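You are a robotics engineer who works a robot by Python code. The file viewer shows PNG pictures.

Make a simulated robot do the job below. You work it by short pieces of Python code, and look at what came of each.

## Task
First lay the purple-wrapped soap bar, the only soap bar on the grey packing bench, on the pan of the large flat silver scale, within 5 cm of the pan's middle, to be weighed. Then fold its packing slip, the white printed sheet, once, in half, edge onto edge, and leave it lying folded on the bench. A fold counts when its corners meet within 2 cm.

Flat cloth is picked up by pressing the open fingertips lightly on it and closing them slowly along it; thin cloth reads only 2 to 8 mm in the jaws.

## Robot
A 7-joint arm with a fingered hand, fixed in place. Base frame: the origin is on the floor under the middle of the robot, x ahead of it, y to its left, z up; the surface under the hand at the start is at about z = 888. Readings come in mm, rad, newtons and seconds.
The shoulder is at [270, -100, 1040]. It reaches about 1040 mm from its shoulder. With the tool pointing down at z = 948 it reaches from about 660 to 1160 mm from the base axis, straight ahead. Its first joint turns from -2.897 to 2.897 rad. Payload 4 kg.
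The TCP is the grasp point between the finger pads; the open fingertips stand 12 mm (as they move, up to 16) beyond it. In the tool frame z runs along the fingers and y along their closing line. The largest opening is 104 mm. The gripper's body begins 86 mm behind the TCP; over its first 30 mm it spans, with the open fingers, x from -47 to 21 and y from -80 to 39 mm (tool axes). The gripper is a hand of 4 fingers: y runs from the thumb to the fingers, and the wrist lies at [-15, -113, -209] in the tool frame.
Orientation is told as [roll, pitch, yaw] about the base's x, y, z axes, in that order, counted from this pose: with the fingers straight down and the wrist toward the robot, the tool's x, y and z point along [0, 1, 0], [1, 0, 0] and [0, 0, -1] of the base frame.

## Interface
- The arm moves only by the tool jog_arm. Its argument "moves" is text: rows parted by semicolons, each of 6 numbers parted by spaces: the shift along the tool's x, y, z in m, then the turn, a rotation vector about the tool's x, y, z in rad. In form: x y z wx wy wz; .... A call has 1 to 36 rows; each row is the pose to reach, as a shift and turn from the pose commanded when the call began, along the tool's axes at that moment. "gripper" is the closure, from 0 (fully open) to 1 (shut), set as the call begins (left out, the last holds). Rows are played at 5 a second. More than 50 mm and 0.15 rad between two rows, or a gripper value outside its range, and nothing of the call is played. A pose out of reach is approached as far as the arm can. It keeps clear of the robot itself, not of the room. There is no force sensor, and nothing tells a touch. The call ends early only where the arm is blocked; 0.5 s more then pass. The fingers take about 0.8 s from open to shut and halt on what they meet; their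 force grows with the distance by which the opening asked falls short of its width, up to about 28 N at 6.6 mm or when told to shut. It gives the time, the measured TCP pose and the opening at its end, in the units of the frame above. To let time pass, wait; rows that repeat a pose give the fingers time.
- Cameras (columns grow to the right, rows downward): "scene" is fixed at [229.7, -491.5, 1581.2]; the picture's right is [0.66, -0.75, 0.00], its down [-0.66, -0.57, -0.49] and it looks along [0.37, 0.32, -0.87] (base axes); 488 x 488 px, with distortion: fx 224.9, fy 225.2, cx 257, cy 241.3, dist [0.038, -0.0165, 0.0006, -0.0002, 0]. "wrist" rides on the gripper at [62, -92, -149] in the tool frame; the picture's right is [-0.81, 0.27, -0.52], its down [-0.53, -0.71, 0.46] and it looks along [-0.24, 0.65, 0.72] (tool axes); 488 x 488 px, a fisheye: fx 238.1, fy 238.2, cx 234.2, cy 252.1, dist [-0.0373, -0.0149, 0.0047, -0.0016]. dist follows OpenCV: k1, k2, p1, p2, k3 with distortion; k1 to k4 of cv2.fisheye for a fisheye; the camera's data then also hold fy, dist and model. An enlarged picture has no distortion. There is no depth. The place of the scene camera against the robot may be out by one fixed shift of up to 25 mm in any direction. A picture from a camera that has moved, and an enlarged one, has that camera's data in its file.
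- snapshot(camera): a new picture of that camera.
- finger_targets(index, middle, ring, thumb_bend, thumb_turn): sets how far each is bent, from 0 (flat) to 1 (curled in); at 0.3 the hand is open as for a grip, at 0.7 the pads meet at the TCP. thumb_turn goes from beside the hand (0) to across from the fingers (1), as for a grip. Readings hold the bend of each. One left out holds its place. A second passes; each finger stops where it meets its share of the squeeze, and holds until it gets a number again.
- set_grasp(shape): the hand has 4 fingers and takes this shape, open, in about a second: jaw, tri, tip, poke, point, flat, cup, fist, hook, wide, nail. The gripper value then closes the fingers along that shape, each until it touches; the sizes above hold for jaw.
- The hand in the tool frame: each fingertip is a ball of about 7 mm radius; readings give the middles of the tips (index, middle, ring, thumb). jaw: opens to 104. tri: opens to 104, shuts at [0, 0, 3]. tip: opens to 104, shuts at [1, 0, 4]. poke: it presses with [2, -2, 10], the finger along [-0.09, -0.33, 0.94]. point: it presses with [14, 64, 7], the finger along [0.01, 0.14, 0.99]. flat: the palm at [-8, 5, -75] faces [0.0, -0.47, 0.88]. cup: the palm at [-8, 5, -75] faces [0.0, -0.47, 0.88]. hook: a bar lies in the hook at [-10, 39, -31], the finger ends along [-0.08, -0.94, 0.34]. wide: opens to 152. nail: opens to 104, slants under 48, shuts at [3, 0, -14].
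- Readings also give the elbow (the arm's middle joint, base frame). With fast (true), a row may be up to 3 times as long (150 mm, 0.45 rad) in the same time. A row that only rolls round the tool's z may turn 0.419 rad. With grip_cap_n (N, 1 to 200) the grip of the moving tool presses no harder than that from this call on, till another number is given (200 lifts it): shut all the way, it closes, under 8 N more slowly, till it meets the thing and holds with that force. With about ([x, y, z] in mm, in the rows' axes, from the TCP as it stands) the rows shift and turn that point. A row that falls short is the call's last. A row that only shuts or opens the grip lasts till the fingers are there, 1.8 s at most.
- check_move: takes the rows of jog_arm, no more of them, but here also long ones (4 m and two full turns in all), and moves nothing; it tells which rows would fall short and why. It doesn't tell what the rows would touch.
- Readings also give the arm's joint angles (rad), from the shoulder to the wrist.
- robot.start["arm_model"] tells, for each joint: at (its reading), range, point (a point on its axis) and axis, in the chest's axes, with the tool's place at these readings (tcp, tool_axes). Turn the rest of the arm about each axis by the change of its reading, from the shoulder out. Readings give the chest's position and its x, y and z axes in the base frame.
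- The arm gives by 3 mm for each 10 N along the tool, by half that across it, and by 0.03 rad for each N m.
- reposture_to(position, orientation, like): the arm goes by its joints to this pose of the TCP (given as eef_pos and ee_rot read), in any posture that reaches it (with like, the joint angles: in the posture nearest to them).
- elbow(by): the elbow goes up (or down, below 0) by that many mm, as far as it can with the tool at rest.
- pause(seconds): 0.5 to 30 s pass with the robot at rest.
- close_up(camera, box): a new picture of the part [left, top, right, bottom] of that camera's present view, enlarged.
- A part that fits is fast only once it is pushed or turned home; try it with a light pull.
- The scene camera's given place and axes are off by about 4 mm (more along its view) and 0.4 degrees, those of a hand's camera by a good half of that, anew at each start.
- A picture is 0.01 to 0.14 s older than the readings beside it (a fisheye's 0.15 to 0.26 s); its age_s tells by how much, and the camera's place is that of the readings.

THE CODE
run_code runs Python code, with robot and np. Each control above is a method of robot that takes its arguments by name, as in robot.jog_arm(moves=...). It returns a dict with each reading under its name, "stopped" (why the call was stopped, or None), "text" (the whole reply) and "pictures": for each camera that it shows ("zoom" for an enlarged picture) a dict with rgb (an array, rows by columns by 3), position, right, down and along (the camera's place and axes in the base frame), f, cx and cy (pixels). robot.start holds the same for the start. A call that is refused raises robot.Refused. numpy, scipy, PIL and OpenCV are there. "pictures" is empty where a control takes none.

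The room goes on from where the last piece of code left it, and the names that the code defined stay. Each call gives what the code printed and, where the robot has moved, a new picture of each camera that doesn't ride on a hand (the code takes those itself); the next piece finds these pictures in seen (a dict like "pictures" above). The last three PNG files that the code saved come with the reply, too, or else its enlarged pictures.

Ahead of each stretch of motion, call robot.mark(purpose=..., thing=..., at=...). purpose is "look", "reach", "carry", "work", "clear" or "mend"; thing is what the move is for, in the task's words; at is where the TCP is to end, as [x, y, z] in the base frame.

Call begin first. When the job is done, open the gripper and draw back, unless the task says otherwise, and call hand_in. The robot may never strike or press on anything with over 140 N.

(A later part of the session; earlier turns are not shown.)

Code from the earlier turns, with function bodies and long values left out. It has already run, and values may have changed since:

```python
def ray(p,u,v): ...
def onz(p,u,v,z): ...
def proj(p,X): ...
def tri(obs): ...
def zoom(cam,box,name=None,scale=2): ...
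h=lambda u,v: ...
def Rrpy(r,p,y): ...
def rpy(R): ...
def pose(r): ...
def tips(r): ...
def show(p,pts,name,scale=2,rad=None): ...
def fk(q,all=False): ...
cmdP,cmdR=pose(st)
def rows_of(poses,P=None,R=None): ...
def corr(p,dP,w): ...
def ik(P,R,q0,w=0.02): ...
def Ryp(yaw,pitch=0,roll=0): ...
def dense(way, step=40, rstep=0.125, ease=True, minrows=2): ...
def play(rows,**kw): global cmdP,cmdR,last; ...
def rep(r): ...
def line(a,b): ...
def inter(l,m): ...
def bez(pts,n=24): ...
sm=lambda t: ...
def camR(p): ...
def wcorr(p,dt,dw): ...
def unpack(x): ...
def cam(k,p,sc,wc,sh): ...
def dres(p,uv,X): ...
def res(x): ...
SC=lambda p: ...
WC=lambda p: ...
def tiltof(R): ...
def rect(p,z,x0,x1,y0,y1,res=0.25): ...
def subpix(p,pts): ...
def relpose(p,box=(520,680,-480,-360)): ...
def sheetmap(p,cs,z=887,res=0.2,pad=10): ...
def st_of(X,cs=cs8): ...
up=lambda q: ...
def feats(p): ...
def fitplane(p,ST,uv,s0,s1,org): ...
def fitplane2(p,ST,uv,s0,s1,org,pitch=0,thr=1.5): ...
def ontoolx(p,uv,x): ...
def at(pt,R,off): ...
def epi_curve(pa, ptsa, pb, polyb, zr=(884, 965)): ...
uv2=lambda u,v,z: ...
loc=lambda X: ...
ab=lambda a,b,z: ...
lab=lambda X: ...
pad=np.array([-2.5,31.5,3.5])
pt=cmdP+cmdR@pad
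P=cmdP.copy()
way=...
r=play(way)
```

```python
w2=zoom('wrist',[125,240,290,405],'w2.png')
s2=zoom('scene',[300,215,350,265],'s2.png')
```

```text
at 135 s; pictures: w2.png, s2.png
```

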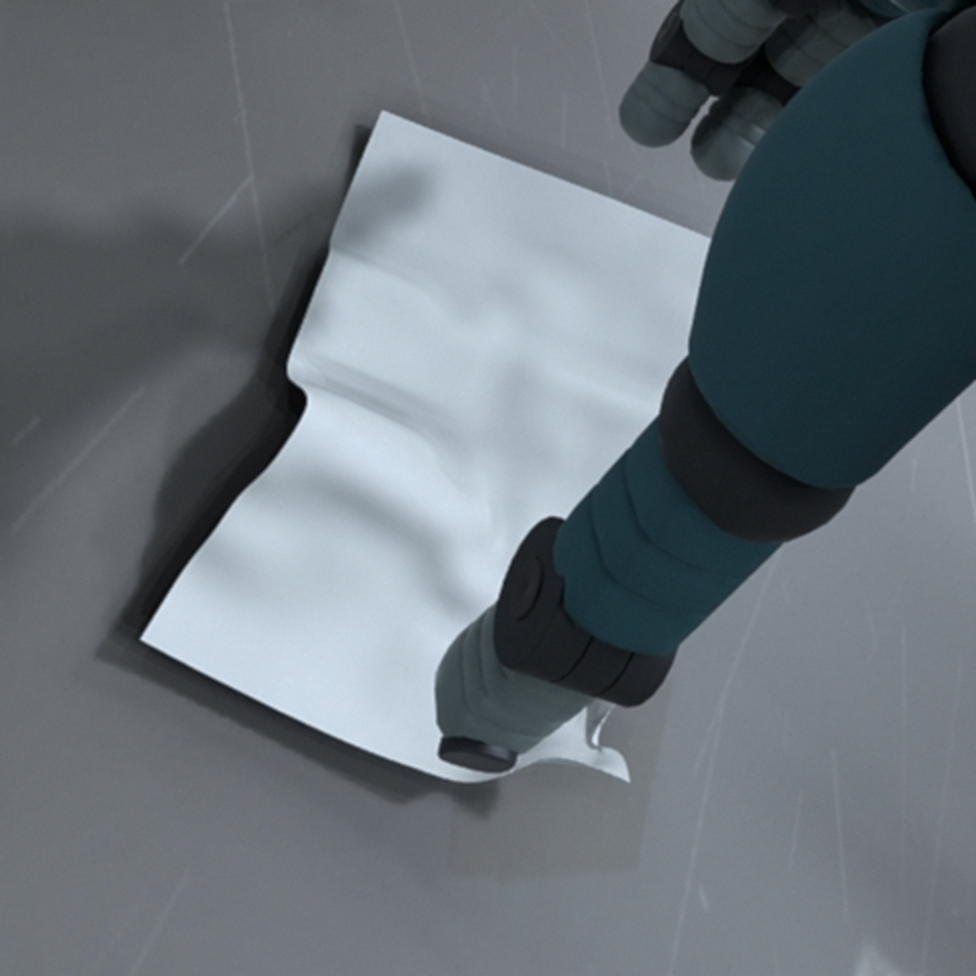

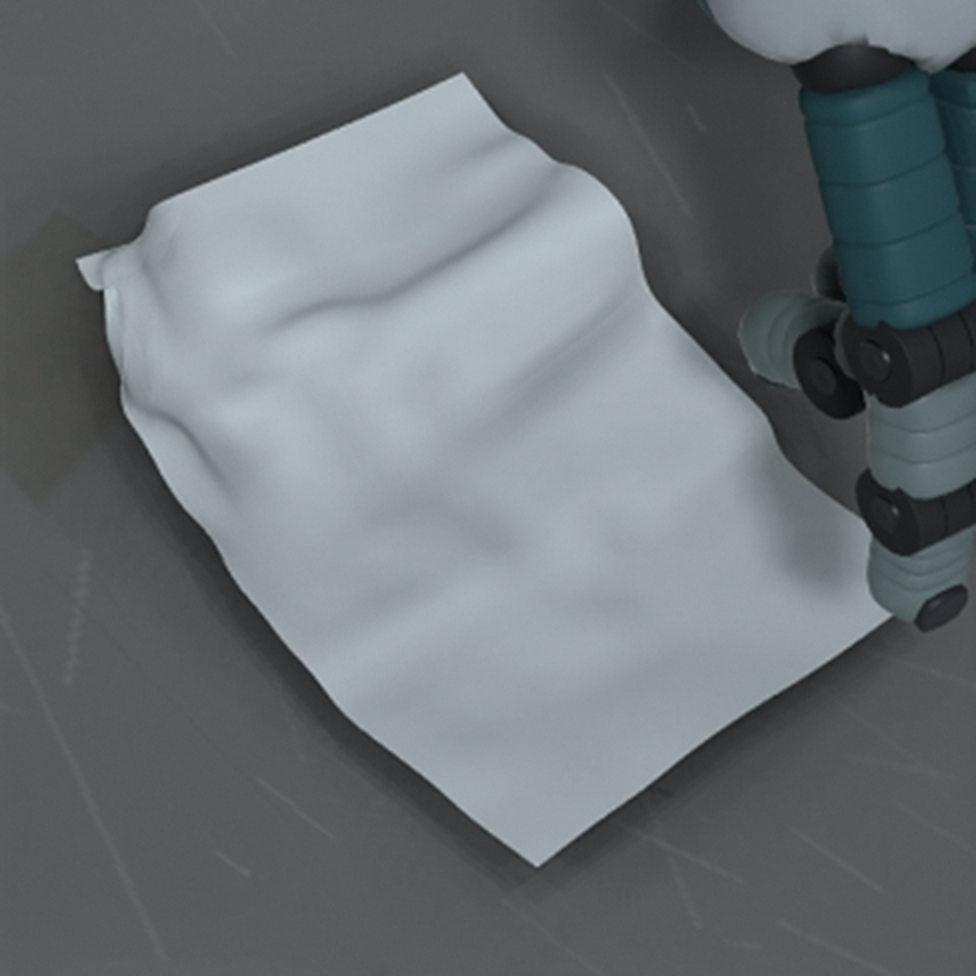

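```python
W=WC(w2);S=SC(s2)
np.set_printoptions(precision=1,suppress=True)
for nm,a,b in [('BR',(140,639),(463,71)),('BL',(631,783),(76,259)),('bend',(470,782),(158,204))]:
    X,e=tri([(W,*h(*a)),(S,*h(*b))]);print(nm,X.round(1),np.round(e,2))
# right edge
polyW=[(382,110),(358,175),(333,240),(326,262),(305,320),(288,362),(289,376),(305,393),(306,410),(290,438),(268,468),(240,495),(205,540),(175,582),(140,639)]
ptsS=[(463,71),(485,102),(505,126),(530,142),(556,161),(585,172),(615,200),(634,230),(642,270),(658,303),(700,350),(760,406),(778,445),(800,472),(850,510)]
print('right');print(epi_curve(S,ptsS,W,polyW))
print('barcode');print(epi_curve(W,[(140,639),(200,672),(270,707),(340,739),(410,767),(470,782),(520,768),(560,758),(600,768)],S,[(463,71),(310,137),(158,204),(148,215),(140,238),(110,250),(76,259)]))
print('header');print(epi_curve(W,[(382,110),(450,136),(550,174),(650,213),(705,235)],S,[(537,867),(640,792),(720,732),(800,678),(892,615),(960,570)]))
print('TL',[onz(S,*h(537,867),z) for z in (890,900,910,920)])
print('left',[onz(S,*h(*q),890) for q in [(340,708),(225,560),(122,405)]])
print(W['position'])
```

```text
BR [ 760.4 -361.   898.7] [0.3 0.3]
BL [ 666.4 -336.   917.8] [0.2 0.2]
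bend [ 695.  -336.7  903.7] [0.2 0.2]
right
[[ 760.3 -360.7  898.7    1.7]
 [ 757.8 -367.5  897.8    0.2]
 [ 755.2 -373.3  898.5    0.1]
 [ 752.3 -379.4  902.3    0.2]
 [ 748.9 -385.9  906.2    0.1]
 [ 744.6 -392.3  913.8    0.1]
 [ 741.3 -399.9  916.     0. ]
 [ 740.8 -405.4  912.5    0.2]
 [ 741.4 -409.8  903.2    0.2]
 [ 741.9 -415.   897.     0.2]
 [ 739.4 -425.9  895.5    0.2]
 [ 736.6 -440.2  895.2    0.1]
 [ 734.9 -446.5  890.8    0.1]
 [ 733.6 -452.3  889.5    0. ]
 [ 731.6 -463.1  891.     0.1]]
barcode
[[ 760.4 -361.3  898.8    1.7]
 [ 748.8 -356.   898.8    0. ]
 [ 734.9 -350.2  898.8    0.1]
 [ 720.8 -344.7  899.2    0.1]
 [ 706.6 -339.7  900.8    0.1]
 [ 695.3 -336.9  904.2    0. ]
 [ 689.  -339.3  913.8    0.2]
 [ 680.2 -340.6  913.5    0.1]
 [ 672.8 -338.8  916.5    0.1]]
header
[[ 728.4 -483.3  895.2    0.1]
 [ 710.3 -479.   898.     0. ]
 [ 682.6 -472.6  902.     0. ]
 [ 653.1 -466.3  905.     0.2]
 [ 636.  -462.6  906.5    0.1]]
TL [array([ 636.1, -459.6,  890. ]), array([ 630.4, -460.1,  900. ]), array([ 624.6, -460.6,  910. ]), array([ 618.9, -461.1,  920. ])]
left [array([ 639.2, -417.5,  890. ]), array([ 650.3, -385.8,  890. ]), array([ 664.3, -353.6,  890. ])]
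[ 793.4 -349.1 1141.6]
at 135 s; pictures: none, as the robot has not moved
```

```python
pts=[[707.8,-384.1,z] for z in (898,904,910)]+[[741.3,-399.9,916],[741.9,-415,897]]
mid=[np.array([741.9,-415,893])+k*15*np.array([-0.96,0.28,0]) for k in range(1,7)]
show(W,pts+mid,'a.png');show(S,pts+mid,'b.png')
```

```text
at 135 s; pictures: a.png, b.png
```

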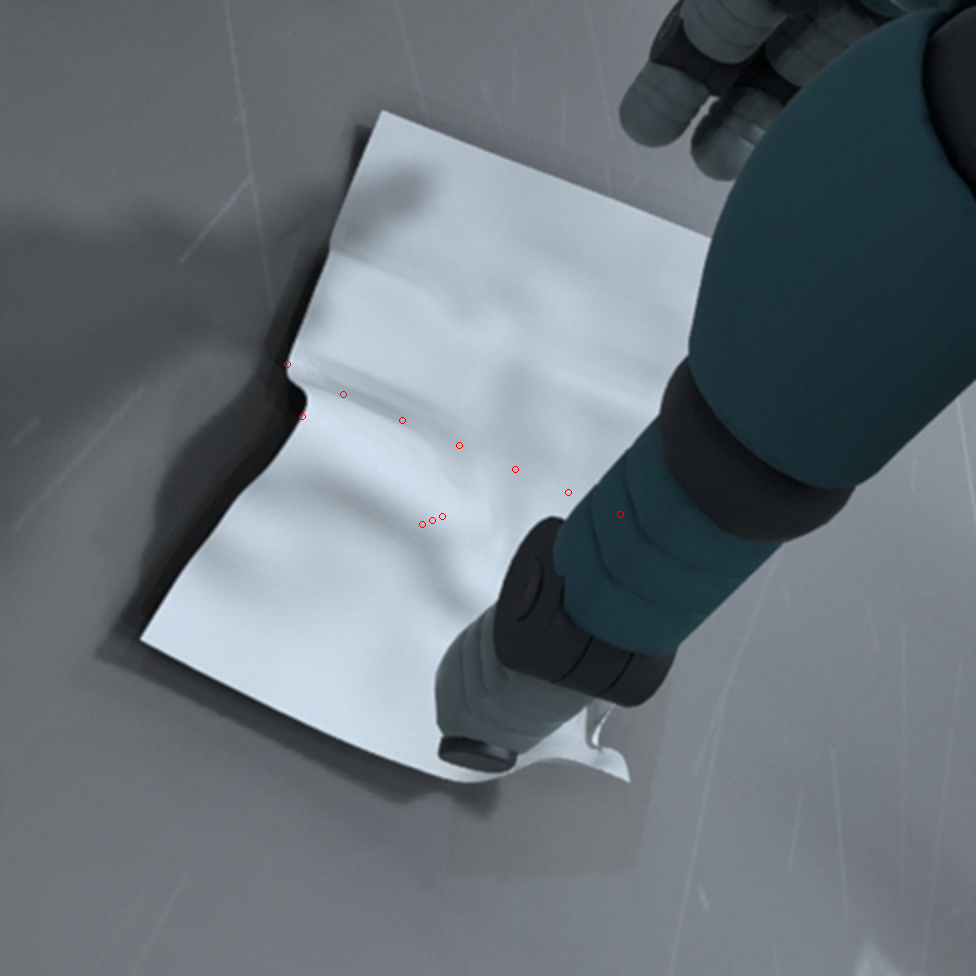

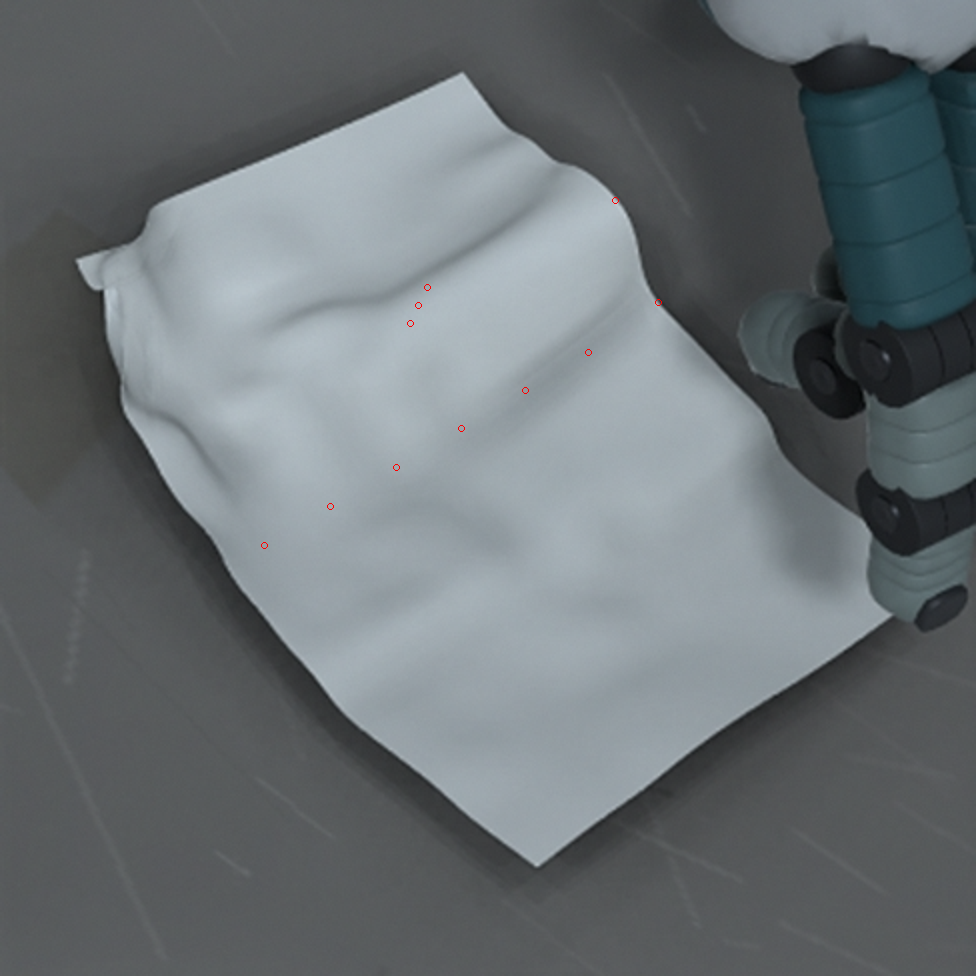

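```python
th0=np.array([0,-60,2.]);Rb=Ryp(-106.5,-3,0)
pin=np.array([713.5,-390.5,896])
Pb,_=at(pin,Rb,th0);print(Pb)
robot.mark(purpose='mend',thing='packing slip',at=[float(x) for x in Pb.round()])
way=[(np.array([706,-425,987]),Ryp(-109,-1)),(Pb+[3,10,78],Ryp(-107.5,-2)),(Pb+[1,2,60],Rb)]+[(Pb+[0,0,z],Rb) for z in (42,28,18,9,2,-3,-5)]
r=play(way,gripper=0.0);rep(r);print(tips(r))
w=zoom('wrist',[110,195,330,415])
w=zoom('wrist',[110,195,330,415],'w.png')
s=zoom('scene',[295,205,360,270],'s.png')
```

```text
[ 696.5 -447.8  901.1]
t 137.9 pos [ 695.5 -446.7  898.1] err [-1.   1.1  2. ] rot err deg [ 0.6 -0.3 -0.1] w 97.9 bend [0.32, 0.3, 0.3, 0.33, 0.98] 
 tips [[6.5, 55.4, 3.9], [-11.3, 58.9, 4.5], [-27.9, 59.5, -0.2], [-0.4, -59.9, 0.9]] 
 q [-1.972, -0.742, -2.201, 1.997, -1.429, 1.29, 2.414] elbow [417.6, -368.8, 1336.4]
[[ 685.9 -501.8  896.4]
 [ 667.8 -500.1  895.9]
 [ 651.8 -495.7  900.6]
 [ 712.2 -389.3  894.8]]
at 138 s; pictures: scene, w.png, s.png
```

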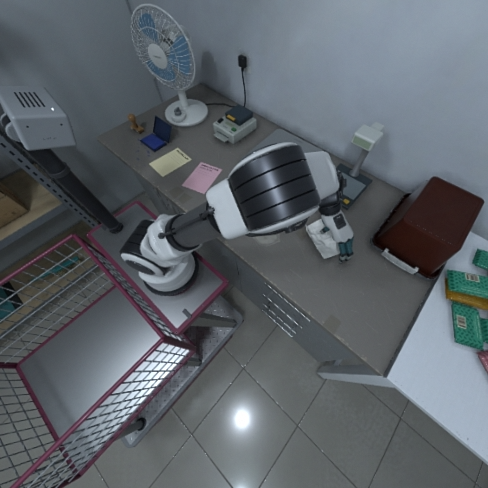

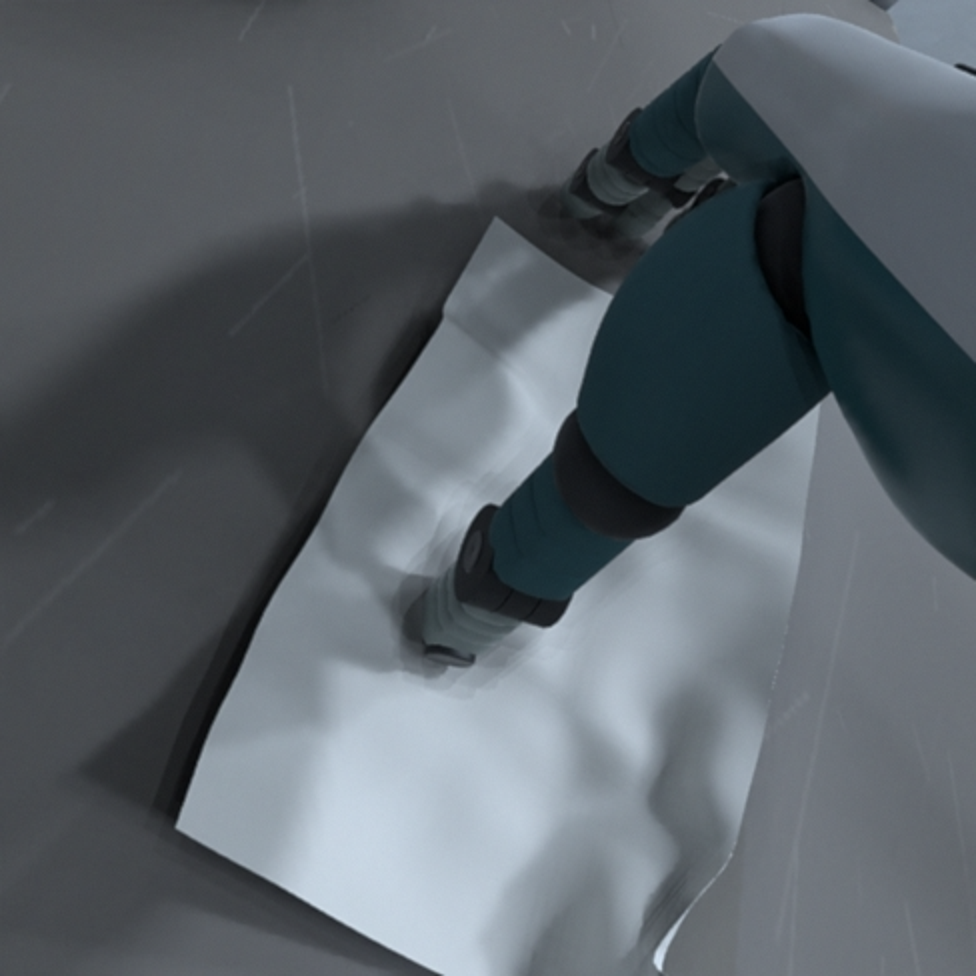

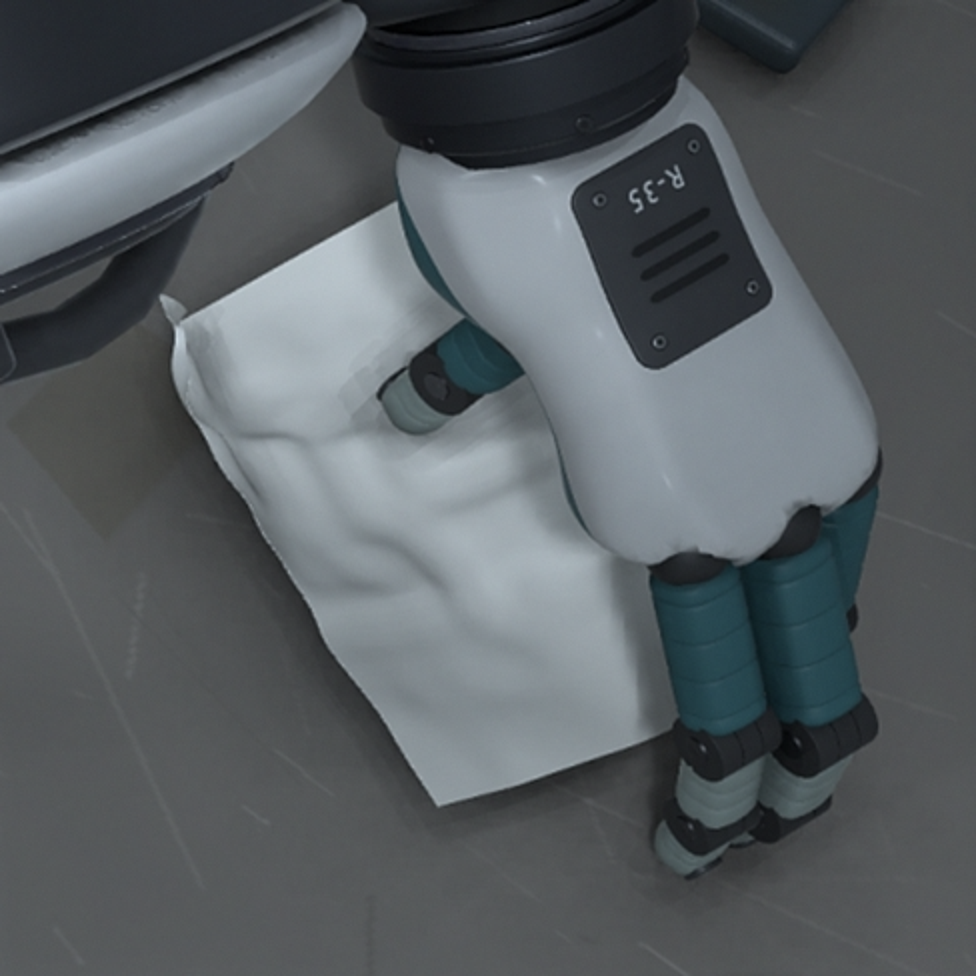

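```python
W=WC(w);S=SC(s)
print('left');L=epi_curve(W,[(819,415),(810,480),(802,555),(788,630),(775,690),(755,770),(733,850)],S,[(438,807),(380,710),(330,655),(305,595),(255,520),(215,460),(180,395),(172,360),(178,325)]);print(L)
print('TL',[onz(S,*h(438,807),z) for z in (890,900,910,920,930,940)])
print('hdr45',[onz(S,*h(672,733),z) for z in (890,900,910,920,930)])
print('TR',[onz(W,*h(497,217),z) for z in (888,893,900,910,920)])
print('hdr70',[onz(W,*h(612,295),z) for z in (888,893,900,910,920)])
print('BR',[onz(W,*h(176,827),z) for z in (888,893,900,910)])
print('kinkR',[onz(W,*h(443,315),z) for z in (888,893,900)])
```

```text
left
[[ 621.4 -442.9  913.8    0. ]
 [ 629.6 -424.3  914.     0.1]
 [ 637.1 -405.8  914.5    0.3]
 [ 645.5 -389.8  915.     0.2]
 [ 650.8 -378.8  914.2    0.1]
 [ 657.4 -365.6  913.     0.3]
 [ 664.  -354.   912.2    0.2]]
TL [array([ 630.7, -449.7,  890. ]), array([ 625. , -450.4,  900. ]), array([ 619.3, -451. ,  910. ]), array([ 613.6, -451.6,  920. ]), array([ 608. , -452.3,  930. ]), array([ 602.3, -452.9,  940. ])]
hdr45 [array([ 680.9, -478.9,  890. ]), array([ 674.5, -479.1,  900. ]), array([ 668.1, -479.3,  910. ]), array([ 661.6, -479.5,  920. ]), array([ 655.2, -479.7,  930. ])]
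TR [array([ 709.1, -490. ,  888. ]), array([ 711.4, -486.1,  893. ]), array([ 714.6, -480.7,  900. ]), array([ 719.2, -473. ,  910. ]), array([ 723.8, -465.3,  920. ])]
hdr70 [array([ 670.4, -476.9,  888. ]), array([ 674. , -473.5,  893. ]), array([ 678.9, -468.6,  900. ]), array([ 685.9, -461.7,  910. ]), array([ 692.9, -454.8,  920. ])]
BR [array([ 754.4, -357.9,  888. ]), array([ 755.3, -358.2,  893. ]), array([ 756.5, -358.7,  900. ]), array([ 758.2, -359.3,  910. ])]
kinkR [array([ 721.5, -455.6,  888. ]), array([ 723.4, -452.8,  893. ]), array([ 726. , -448.9,  900. ])]
at 138 s; pictures: none, as the robot has not moved
```

```python
robot.mark(purpose='mend',thing='packing slip',at=[712,-425,985])
P=cmdP.copy()
way=[(P+[0,0,7],cmdR),(P+[0,0,20],cmdR),(P+[2,3,45],Ryp(-104,-2)),(np.array([705,-435,970]),Ryp(-99,-1)),(np.array([711,-427,985]),Ryp(-94,0)),(np.array([712,-425,988]),Ryp(-92,0))]
r=play(way);rep(r)
w=zoom('wrist',[135,245,300,410])
w=zoom('wrist',[135,245,300,410],'w.png')
s=zoom('scene',[298,213,350,265],'s.png')
```

```text
t 139.6 pos [ 711.5 -424.4  989.7] err [-0.5  0.6  1.7] rot err deg [-0.1 -0.1 -0. ] w 97.5 bend [0.32, 0.3, 0.3, 0.34, 0.97] 
 tips [[6.5, 55.4, 3.9], [-11.3, 58.9, 4.5], [-27.9, 59.5, -0.2], [0.6, -59.7, 1.8]] 
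 q [-1.826, -0.585, -2.005, 1.997, -1.337, 1.206, 2.08] elbow [368.0, -330.9, 1385.7]
at 140 s; pictures: scene, w.png, s.png
```

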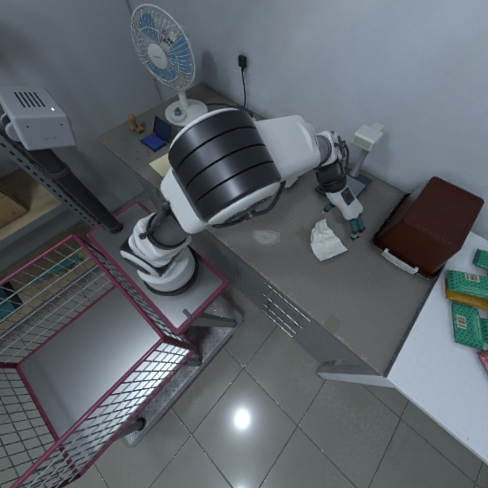

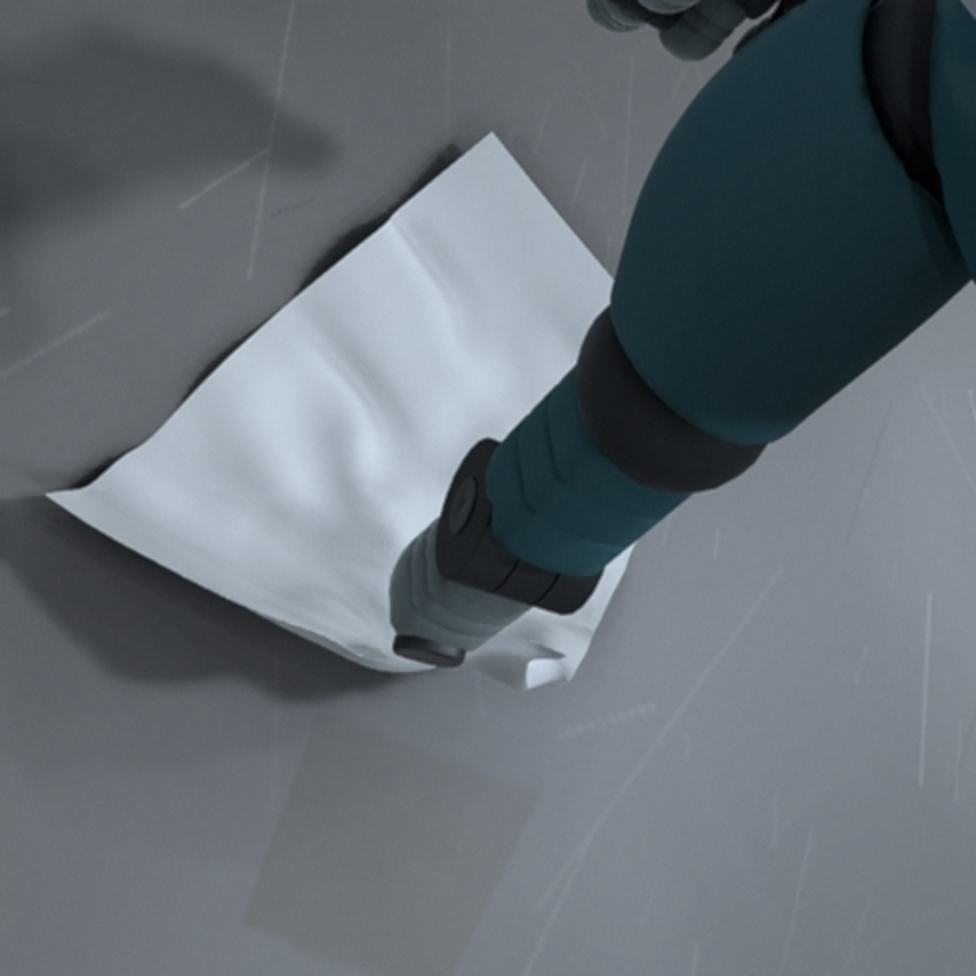

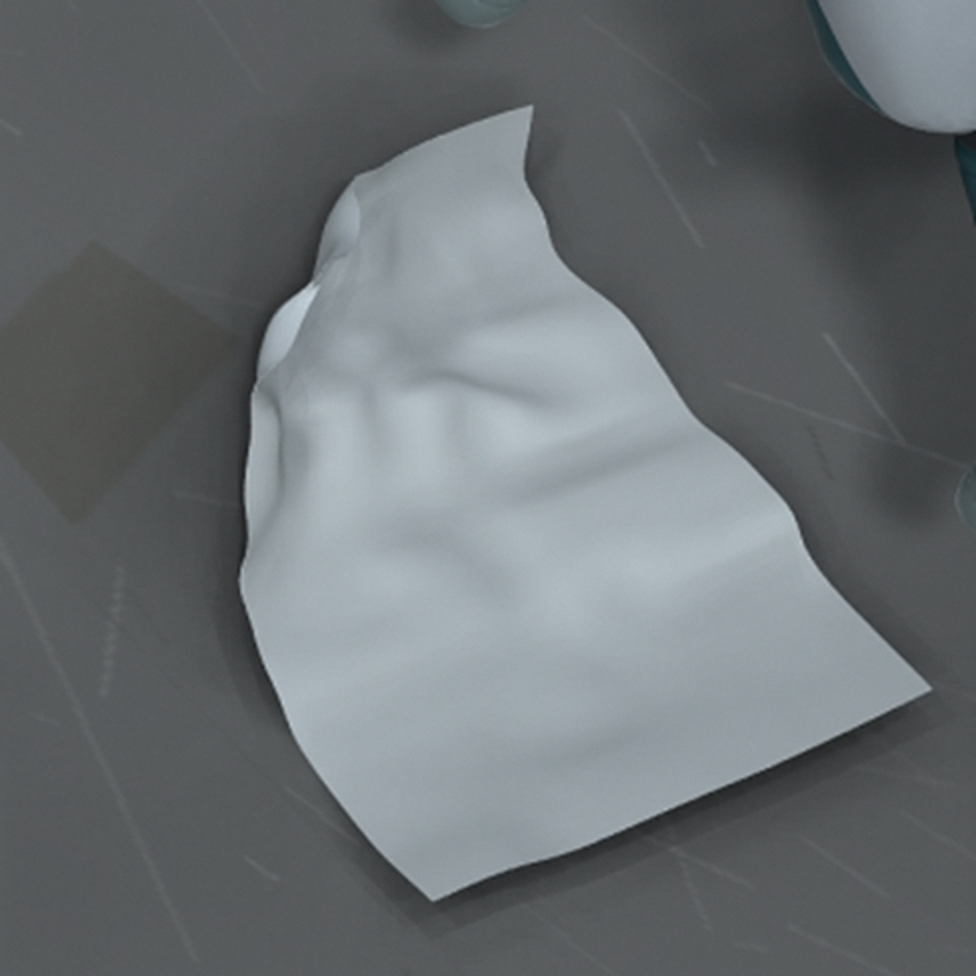

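```python
W=WC(w);S=SC(s)
for nm,a,b in [('BR',(46,494),(533,104)),('TR',(492,131),(933,688)),('BL?',(527,690),(318,282)),('kR',(392,218),(795,517))]:
    X,e=tri([(W,*h(*a)),(S,*h(*b))]);print(nm,X.round(1),np.round(e,2))
polyW=[(492,131),(392,218),(330,272),(255,332),(200,385),(160,432),(120,458),(85,488),(46,494)]
ptsS=[(533,104),(526,140),(526,180),(545,215),(555,252),(585,285),(630,318),(665,372),(697,420),(740,455),(795,517),(810,560),(870,625),(933,688)]
print('right');print(epi_curve(S,ptsS,W,polyW,zr=(884,980)))
print('barcode');print(epi_curve(W,[(46,494),(100,530),(180,574),(260,612),(330,645),(390,670)],S,[(533,104),(470,124),(410,148),(380,168),(356,177),(358,220),(345,255),(318,282)],zr=(884,990)))
print('TL',[onz(S,*h(434,901),z) for z in (890,900,910,920)])
w1=zoom('wrist',[190,320,260,390],'w1.png')
s1=zoom('scene',[304,218,328,242],'s1.png')
```

```text
BR [ 761.4 -369.3  906.5] [0.2 0.2]
TR [ 705.6 -491.2  900.6] [0.1 0.1]
BL? [ 674.6 -366.1  942.8] [2.5 2.5]
kR [ 721.  -454.5  899.2] [0.5 0.5]
right
[[ 761.1 -369.1  906.8    1.2]
 [ 760.8 -370.9  896.8    0.5]
 [ 754.6 -375.6  894.5    0.1]
 [ 751.5 -382.5  892.8    0.2]
 [ 748.3 -388.   889.     0.1]
 [ 744.9 -396.6  890.     0.2]
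 [ 741.9 -407.5  893.2    0.1]
 [ 737.6 -418.7  891.     0. ]
 [ 732.9 -428.8  890.5    0.1]
 [ 727.9 -439.3  895.7    0. ]
 [ 721.5 -454.1  898.     0.1]
 [ 718.8 -460.6  893.2    0.1]
 [ 712.2 -476.   896.2    0. ]
 [ 705.7 -491.1  900.2    0.1]]
barcode
[[ 761.4 -369.5  906.5    1.2]
 [ 750.3 -366.5  912.2    0.2]
 [ 735.1 -363.6  920.2    0.1]
 [ 720.9 -361.6  928.5    0.2]
 [ 702.1 -363.   913.8    0. ]
 [ 699.2 -359.   941.2    4.4]]
TL [array([ 617.2, -446.9,  890. ]), array([ 611.8, -447.6,  900. ]), array([ 606.3, -448.3,  910. ]), array([ 600.8, -449. ,  920. ])]
at 143 s; pictures: w1.png, s1.png
```

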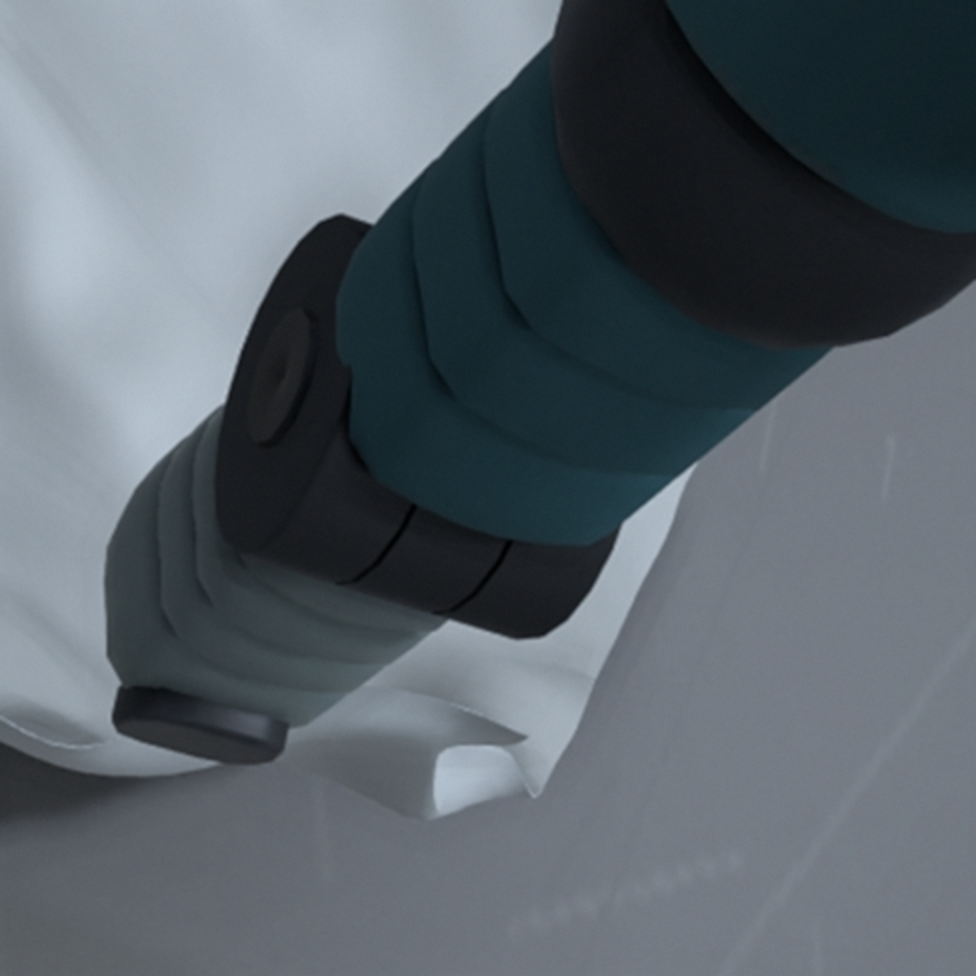

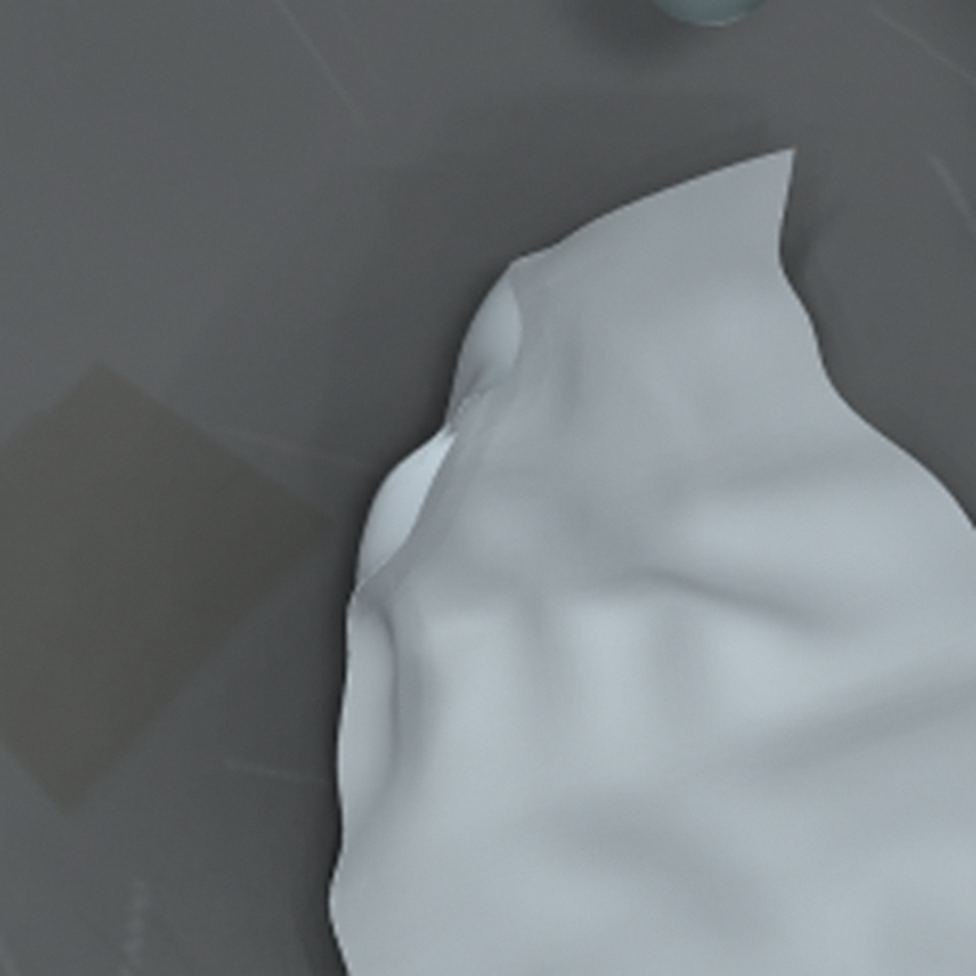

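```python
W1=WC(w1);S1=SC(s1)
for a in [(527,738),(432,818),(440,752),(535,797),(5,718),(100,745)]:
    zs=np.arange(890,975,10.)
    print(a,[ (int(z),tuple(((proj(S1,onz(W1,*h(*a),z))[0]+.5)*2-.5).round().astype(int).tolist())) for z in zs])
print('left');print(epi_curve(W1,[(693,470),(665,545),(620,635),(585,715),(560,765),(535,797)],S1,[(350,975),(330,905),(343,850),(338,750),(348,620),(357,590),(400,545),(455,432),(470,400),(492,388)],zr=(884,985)))
w=zoom('wrist',[135,245,300,410],'w.png')
s=zoom('scene',[298,213,350,265],'s.png')
```

```text
(527, 738) [(890, (271, 936)), (900, (301, 853)), (910, (331, 770)), (920, (362, 684)), (930, (394, 598)), (940, (426, 510)), (950, (458, 420)), (960, (492, 330)), (970, (525, 237))]
(432, 818) [(890, (243, 845)), (900, (274, 766)), (910, (305, 686)), (920, (337, 604)), (930, (369, 521)), (940, (402, 437)), (950, (436, 351)), (960, (470, 264)), (970, (504, 175))]
(440, 752) [(890, (286, 866)), (900, (315, 786)), (910, (345, 705)), (920, (376, 623)), (930, (406, 539)), (940, (438, 454)), (950, (470, 367)), (960, (502, 279)), (970, (535, 189))]
(535, 797) [(890, (227, 927)), (900, (259, 845)), (910, (291, 761)), (920, (323, 677)), (930, (356, 590)), (940, (390, 503)), (950, (424, 414)), (960, (459, 323)), (970, (494, 231))]
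(5, 718) [(890, (417, 582)), (900, (442, 513)), (910, (467, 442)), (920, (492, 371)), (930, (518, 298)), (940, (545, 224)), (950, (572, 148)), (960, (599, 72)), (970, (627, -7))]
(100, 745) [(890, (378, 635)), (900, (404, 564)), (910, (430, 492)), (920, (457, 419)), (930, (485, 344)), (940, (512, 268)), (950, (541, 190)), (960, (570, 111)), (970, (599, 30))]
left
[[ 637.2 -406.1  906.2   60.5]
 [ 636.4 -399.6  902.8   30.2]
 [ 637.3 -391.2  899.5    0. ]
 [ 671.4 -371.   957.2    0. ]
 [ 653.  -374.4  922.     0. ]
 [ 659.  -370.   930.     0.3]]
at 145 s; pictures: w.png, s.png
```

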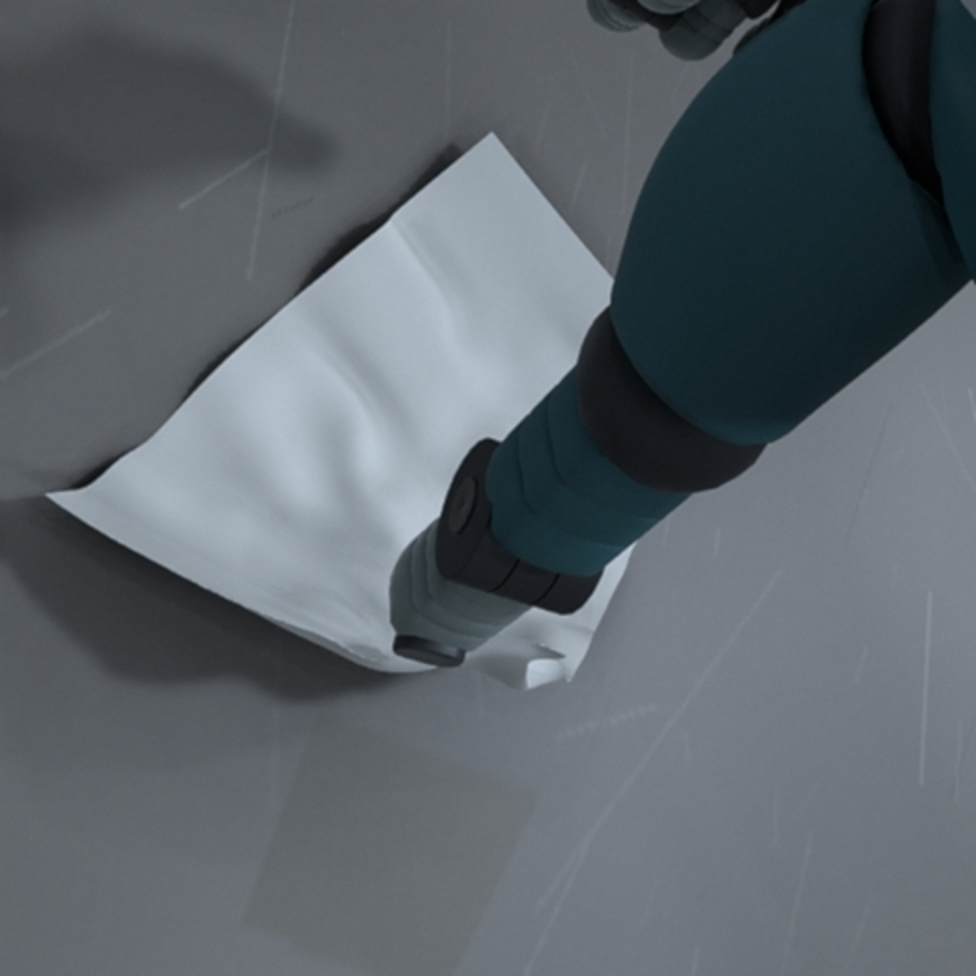

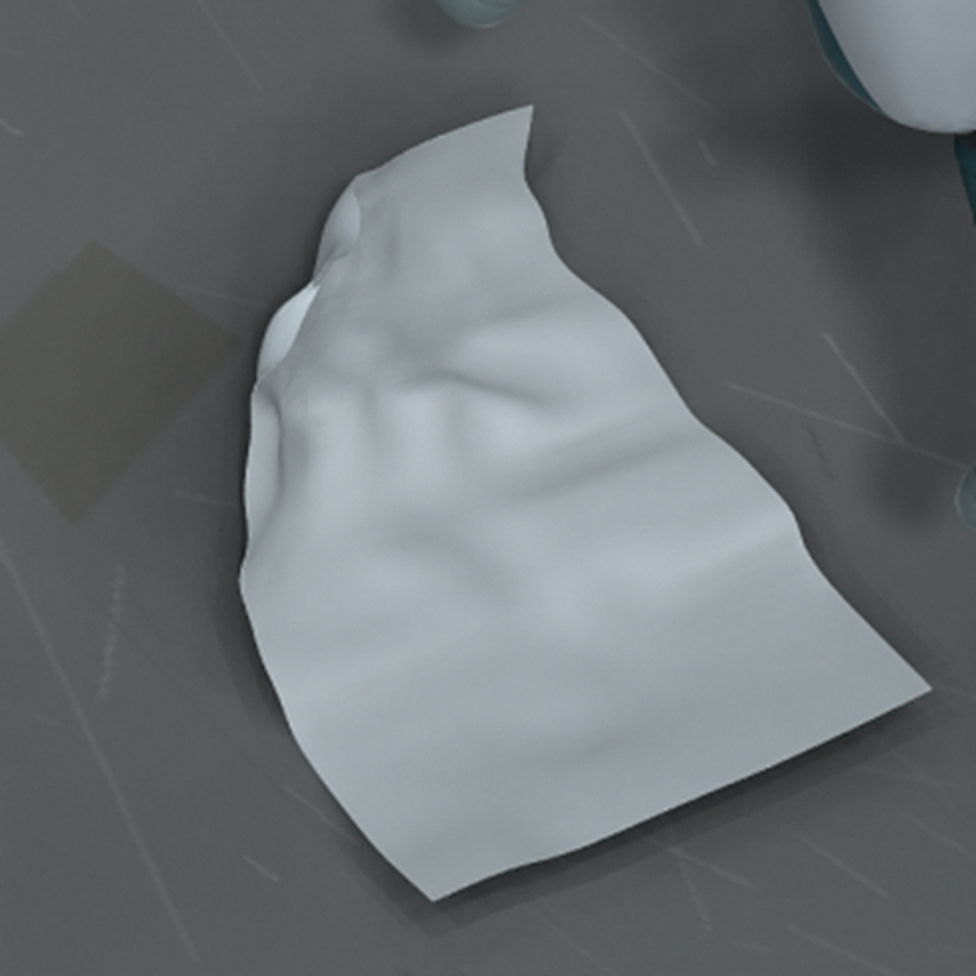

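```python
YW=-112.0
fm=np.array([-11,33,4.]);Rc=Ryp(YW,8,-3)
pinm=np.array([688.3,-416.4,896.])
Pc,_=at(pinm,Rc,fm);print(Pc)
robot.mark(purpose='reach',thing='packing slip',at=[float(x) for x in Pc.round()])
r=robot.finger_targets(index=0.5,middle=0.5,ring=0.5);last=r;print(r['bend'],r['fingertips'])
way=[(np.array([712,-420,988]),Ryp(-95,1,0)),(np.array([712,-408,987]),Ryp(-101,3,-1)),(Pc+[0,-3,78],Ryp(-107,6,-2)),(Pc+[0,0,66],Ryp(-111,7.5,-3)),(Pc+[0,0,50],Rc),(Pc+[0,0,38],Rc)]
print(robot.check_move(moves=rows_of(way+[(Pc,Rc),at(pinm,Ryp(YW,30,-3),fm)]))['text'])
r=play(way);rep(r);print(tips(r))
w=zoom('wrist',[120,200,320,400])
w=zoom('wrist',[120,200,320,400],'w.png')
s=zoom('scene',[295,205,355,265],'s.png')
```

```text
[ 710.7 -390.7  904. ]
[0.34, 0.5, 0.48, 0.34, 0.97] [[7.2, 52.0, 5.6], [-11.3, 32.9, 4.2], [-28.2, 34.8, 0.7], [0.6, -59.7, 1.8]]
every row is in reach
fingertips at the last pose, as now bent (base frame): [[698.0, -436.0, 886.0], [688.0, -415.0, 898.0], [671.0, -412.0, 900.0], [727.0, -346.0, 946.0]]
t 148.3 pos [ 710.8 -389.1  942.1] err [0.1 1.6 0.1] rot err deg [ 0.  -0.2 -0.1] w 97.8 bend [0.34, 0.5, 0.5, 0.34, 0.97] 
 tips [[7.3, 52.6, 4.9], [-11.3, 32.9, 4.2], [-27.4, 34.4, -0.2], [0.6, -59.7, 1.8]] 
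 q [-1.943, -0.698, -2.073, 1.922, -1.141, 1.339, 2.32] elbow [405.7, -359.0, 1355.4]
[[ 698.  -439.3  929.5]
 [ 688.1 -414.5  933.9]
 [ 672.6 -410.6  938.8]
 [ 733.6 -334.3  948.7]]
at 148 s; pictures: scene, w.png, s.png
```

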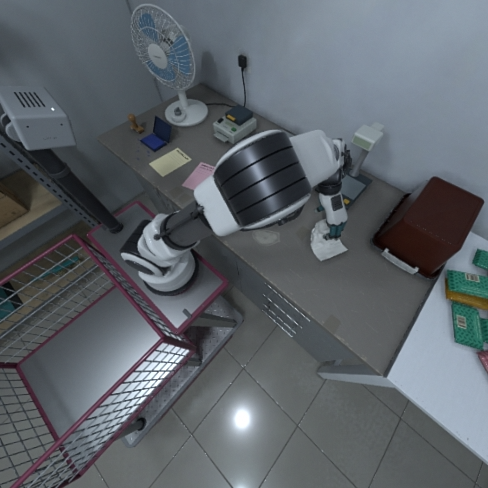

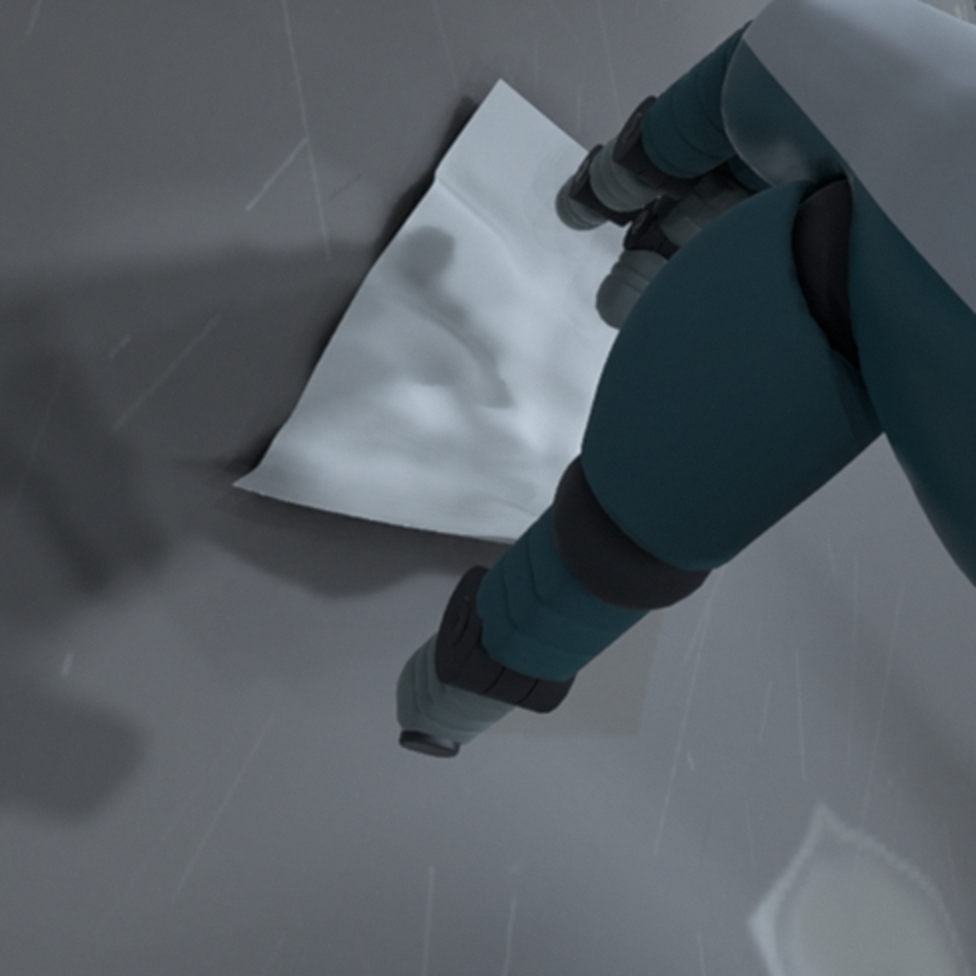

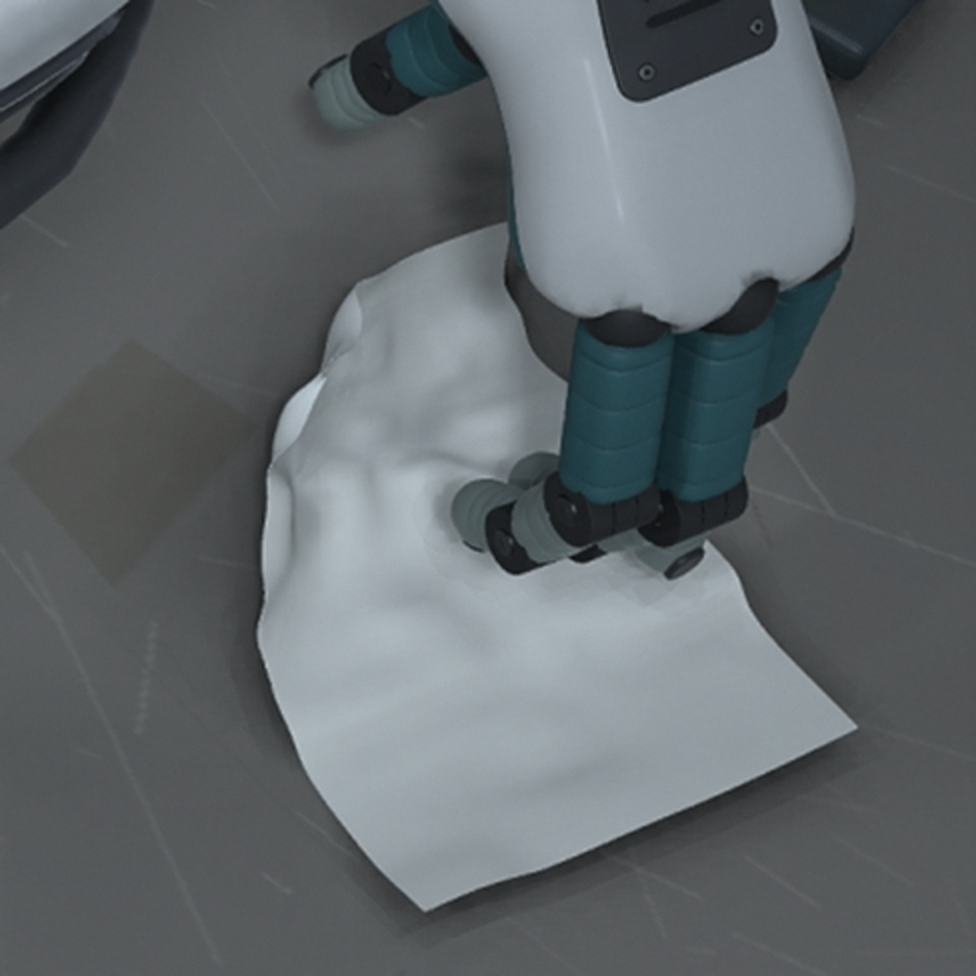

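```python
fm=np.array([-11,40.3,4.]);Pc,_=at(pinm,Rc,fm);print(Pc)
robot.mark(purpose='reach',thing='packing slip',at=[float(x) for x in Pc.round()])
way=[(Pc+[-1,-3,37],Rc),(Pc+[0,0,34],Rc),(Pc+[0,0,28],Rc),(Pc+[0,0,22],Rc)]
r=play(way,gripper=0.36);rep(r);print(tips(r))
w=zoom('wrist',[120,200,320,400])
w=zoom('wrist',[120,200,320,400],'w.png')
s=zoom('scene',[295,205,355,265],'s.png')
```

```text
[ 713.5 -384.   905. ]
t 149.4 pos [ 712.8 -383.8  928.8] err [-0.7  0.2  1.8] rot err deg [-0.1 -0.2  0. ] w 64.5 bend [0.45, 0.45, 0.45, 0.46, 0.99] 
 tips [[6.7, 39.6, 3.2], [-11.9, 39.8, 3.3], [-28.1, 40.8, 0.1], [0.1, -40.8, 3.0]] 
 q [-1.969, -0.719, -2.089, 1.932, -1.159, 1.332, 2.356] elbow [415.0, -358.3, 1347.0]
[[ 704.4 -422.2  919.8]
 [ 687.  -415.5  920.6]
 [ 671.6 -410.9  924.4]
 [ 728.  -345.9  931.5]]
at 149 s; pictures: scene, w.png, s.png
```

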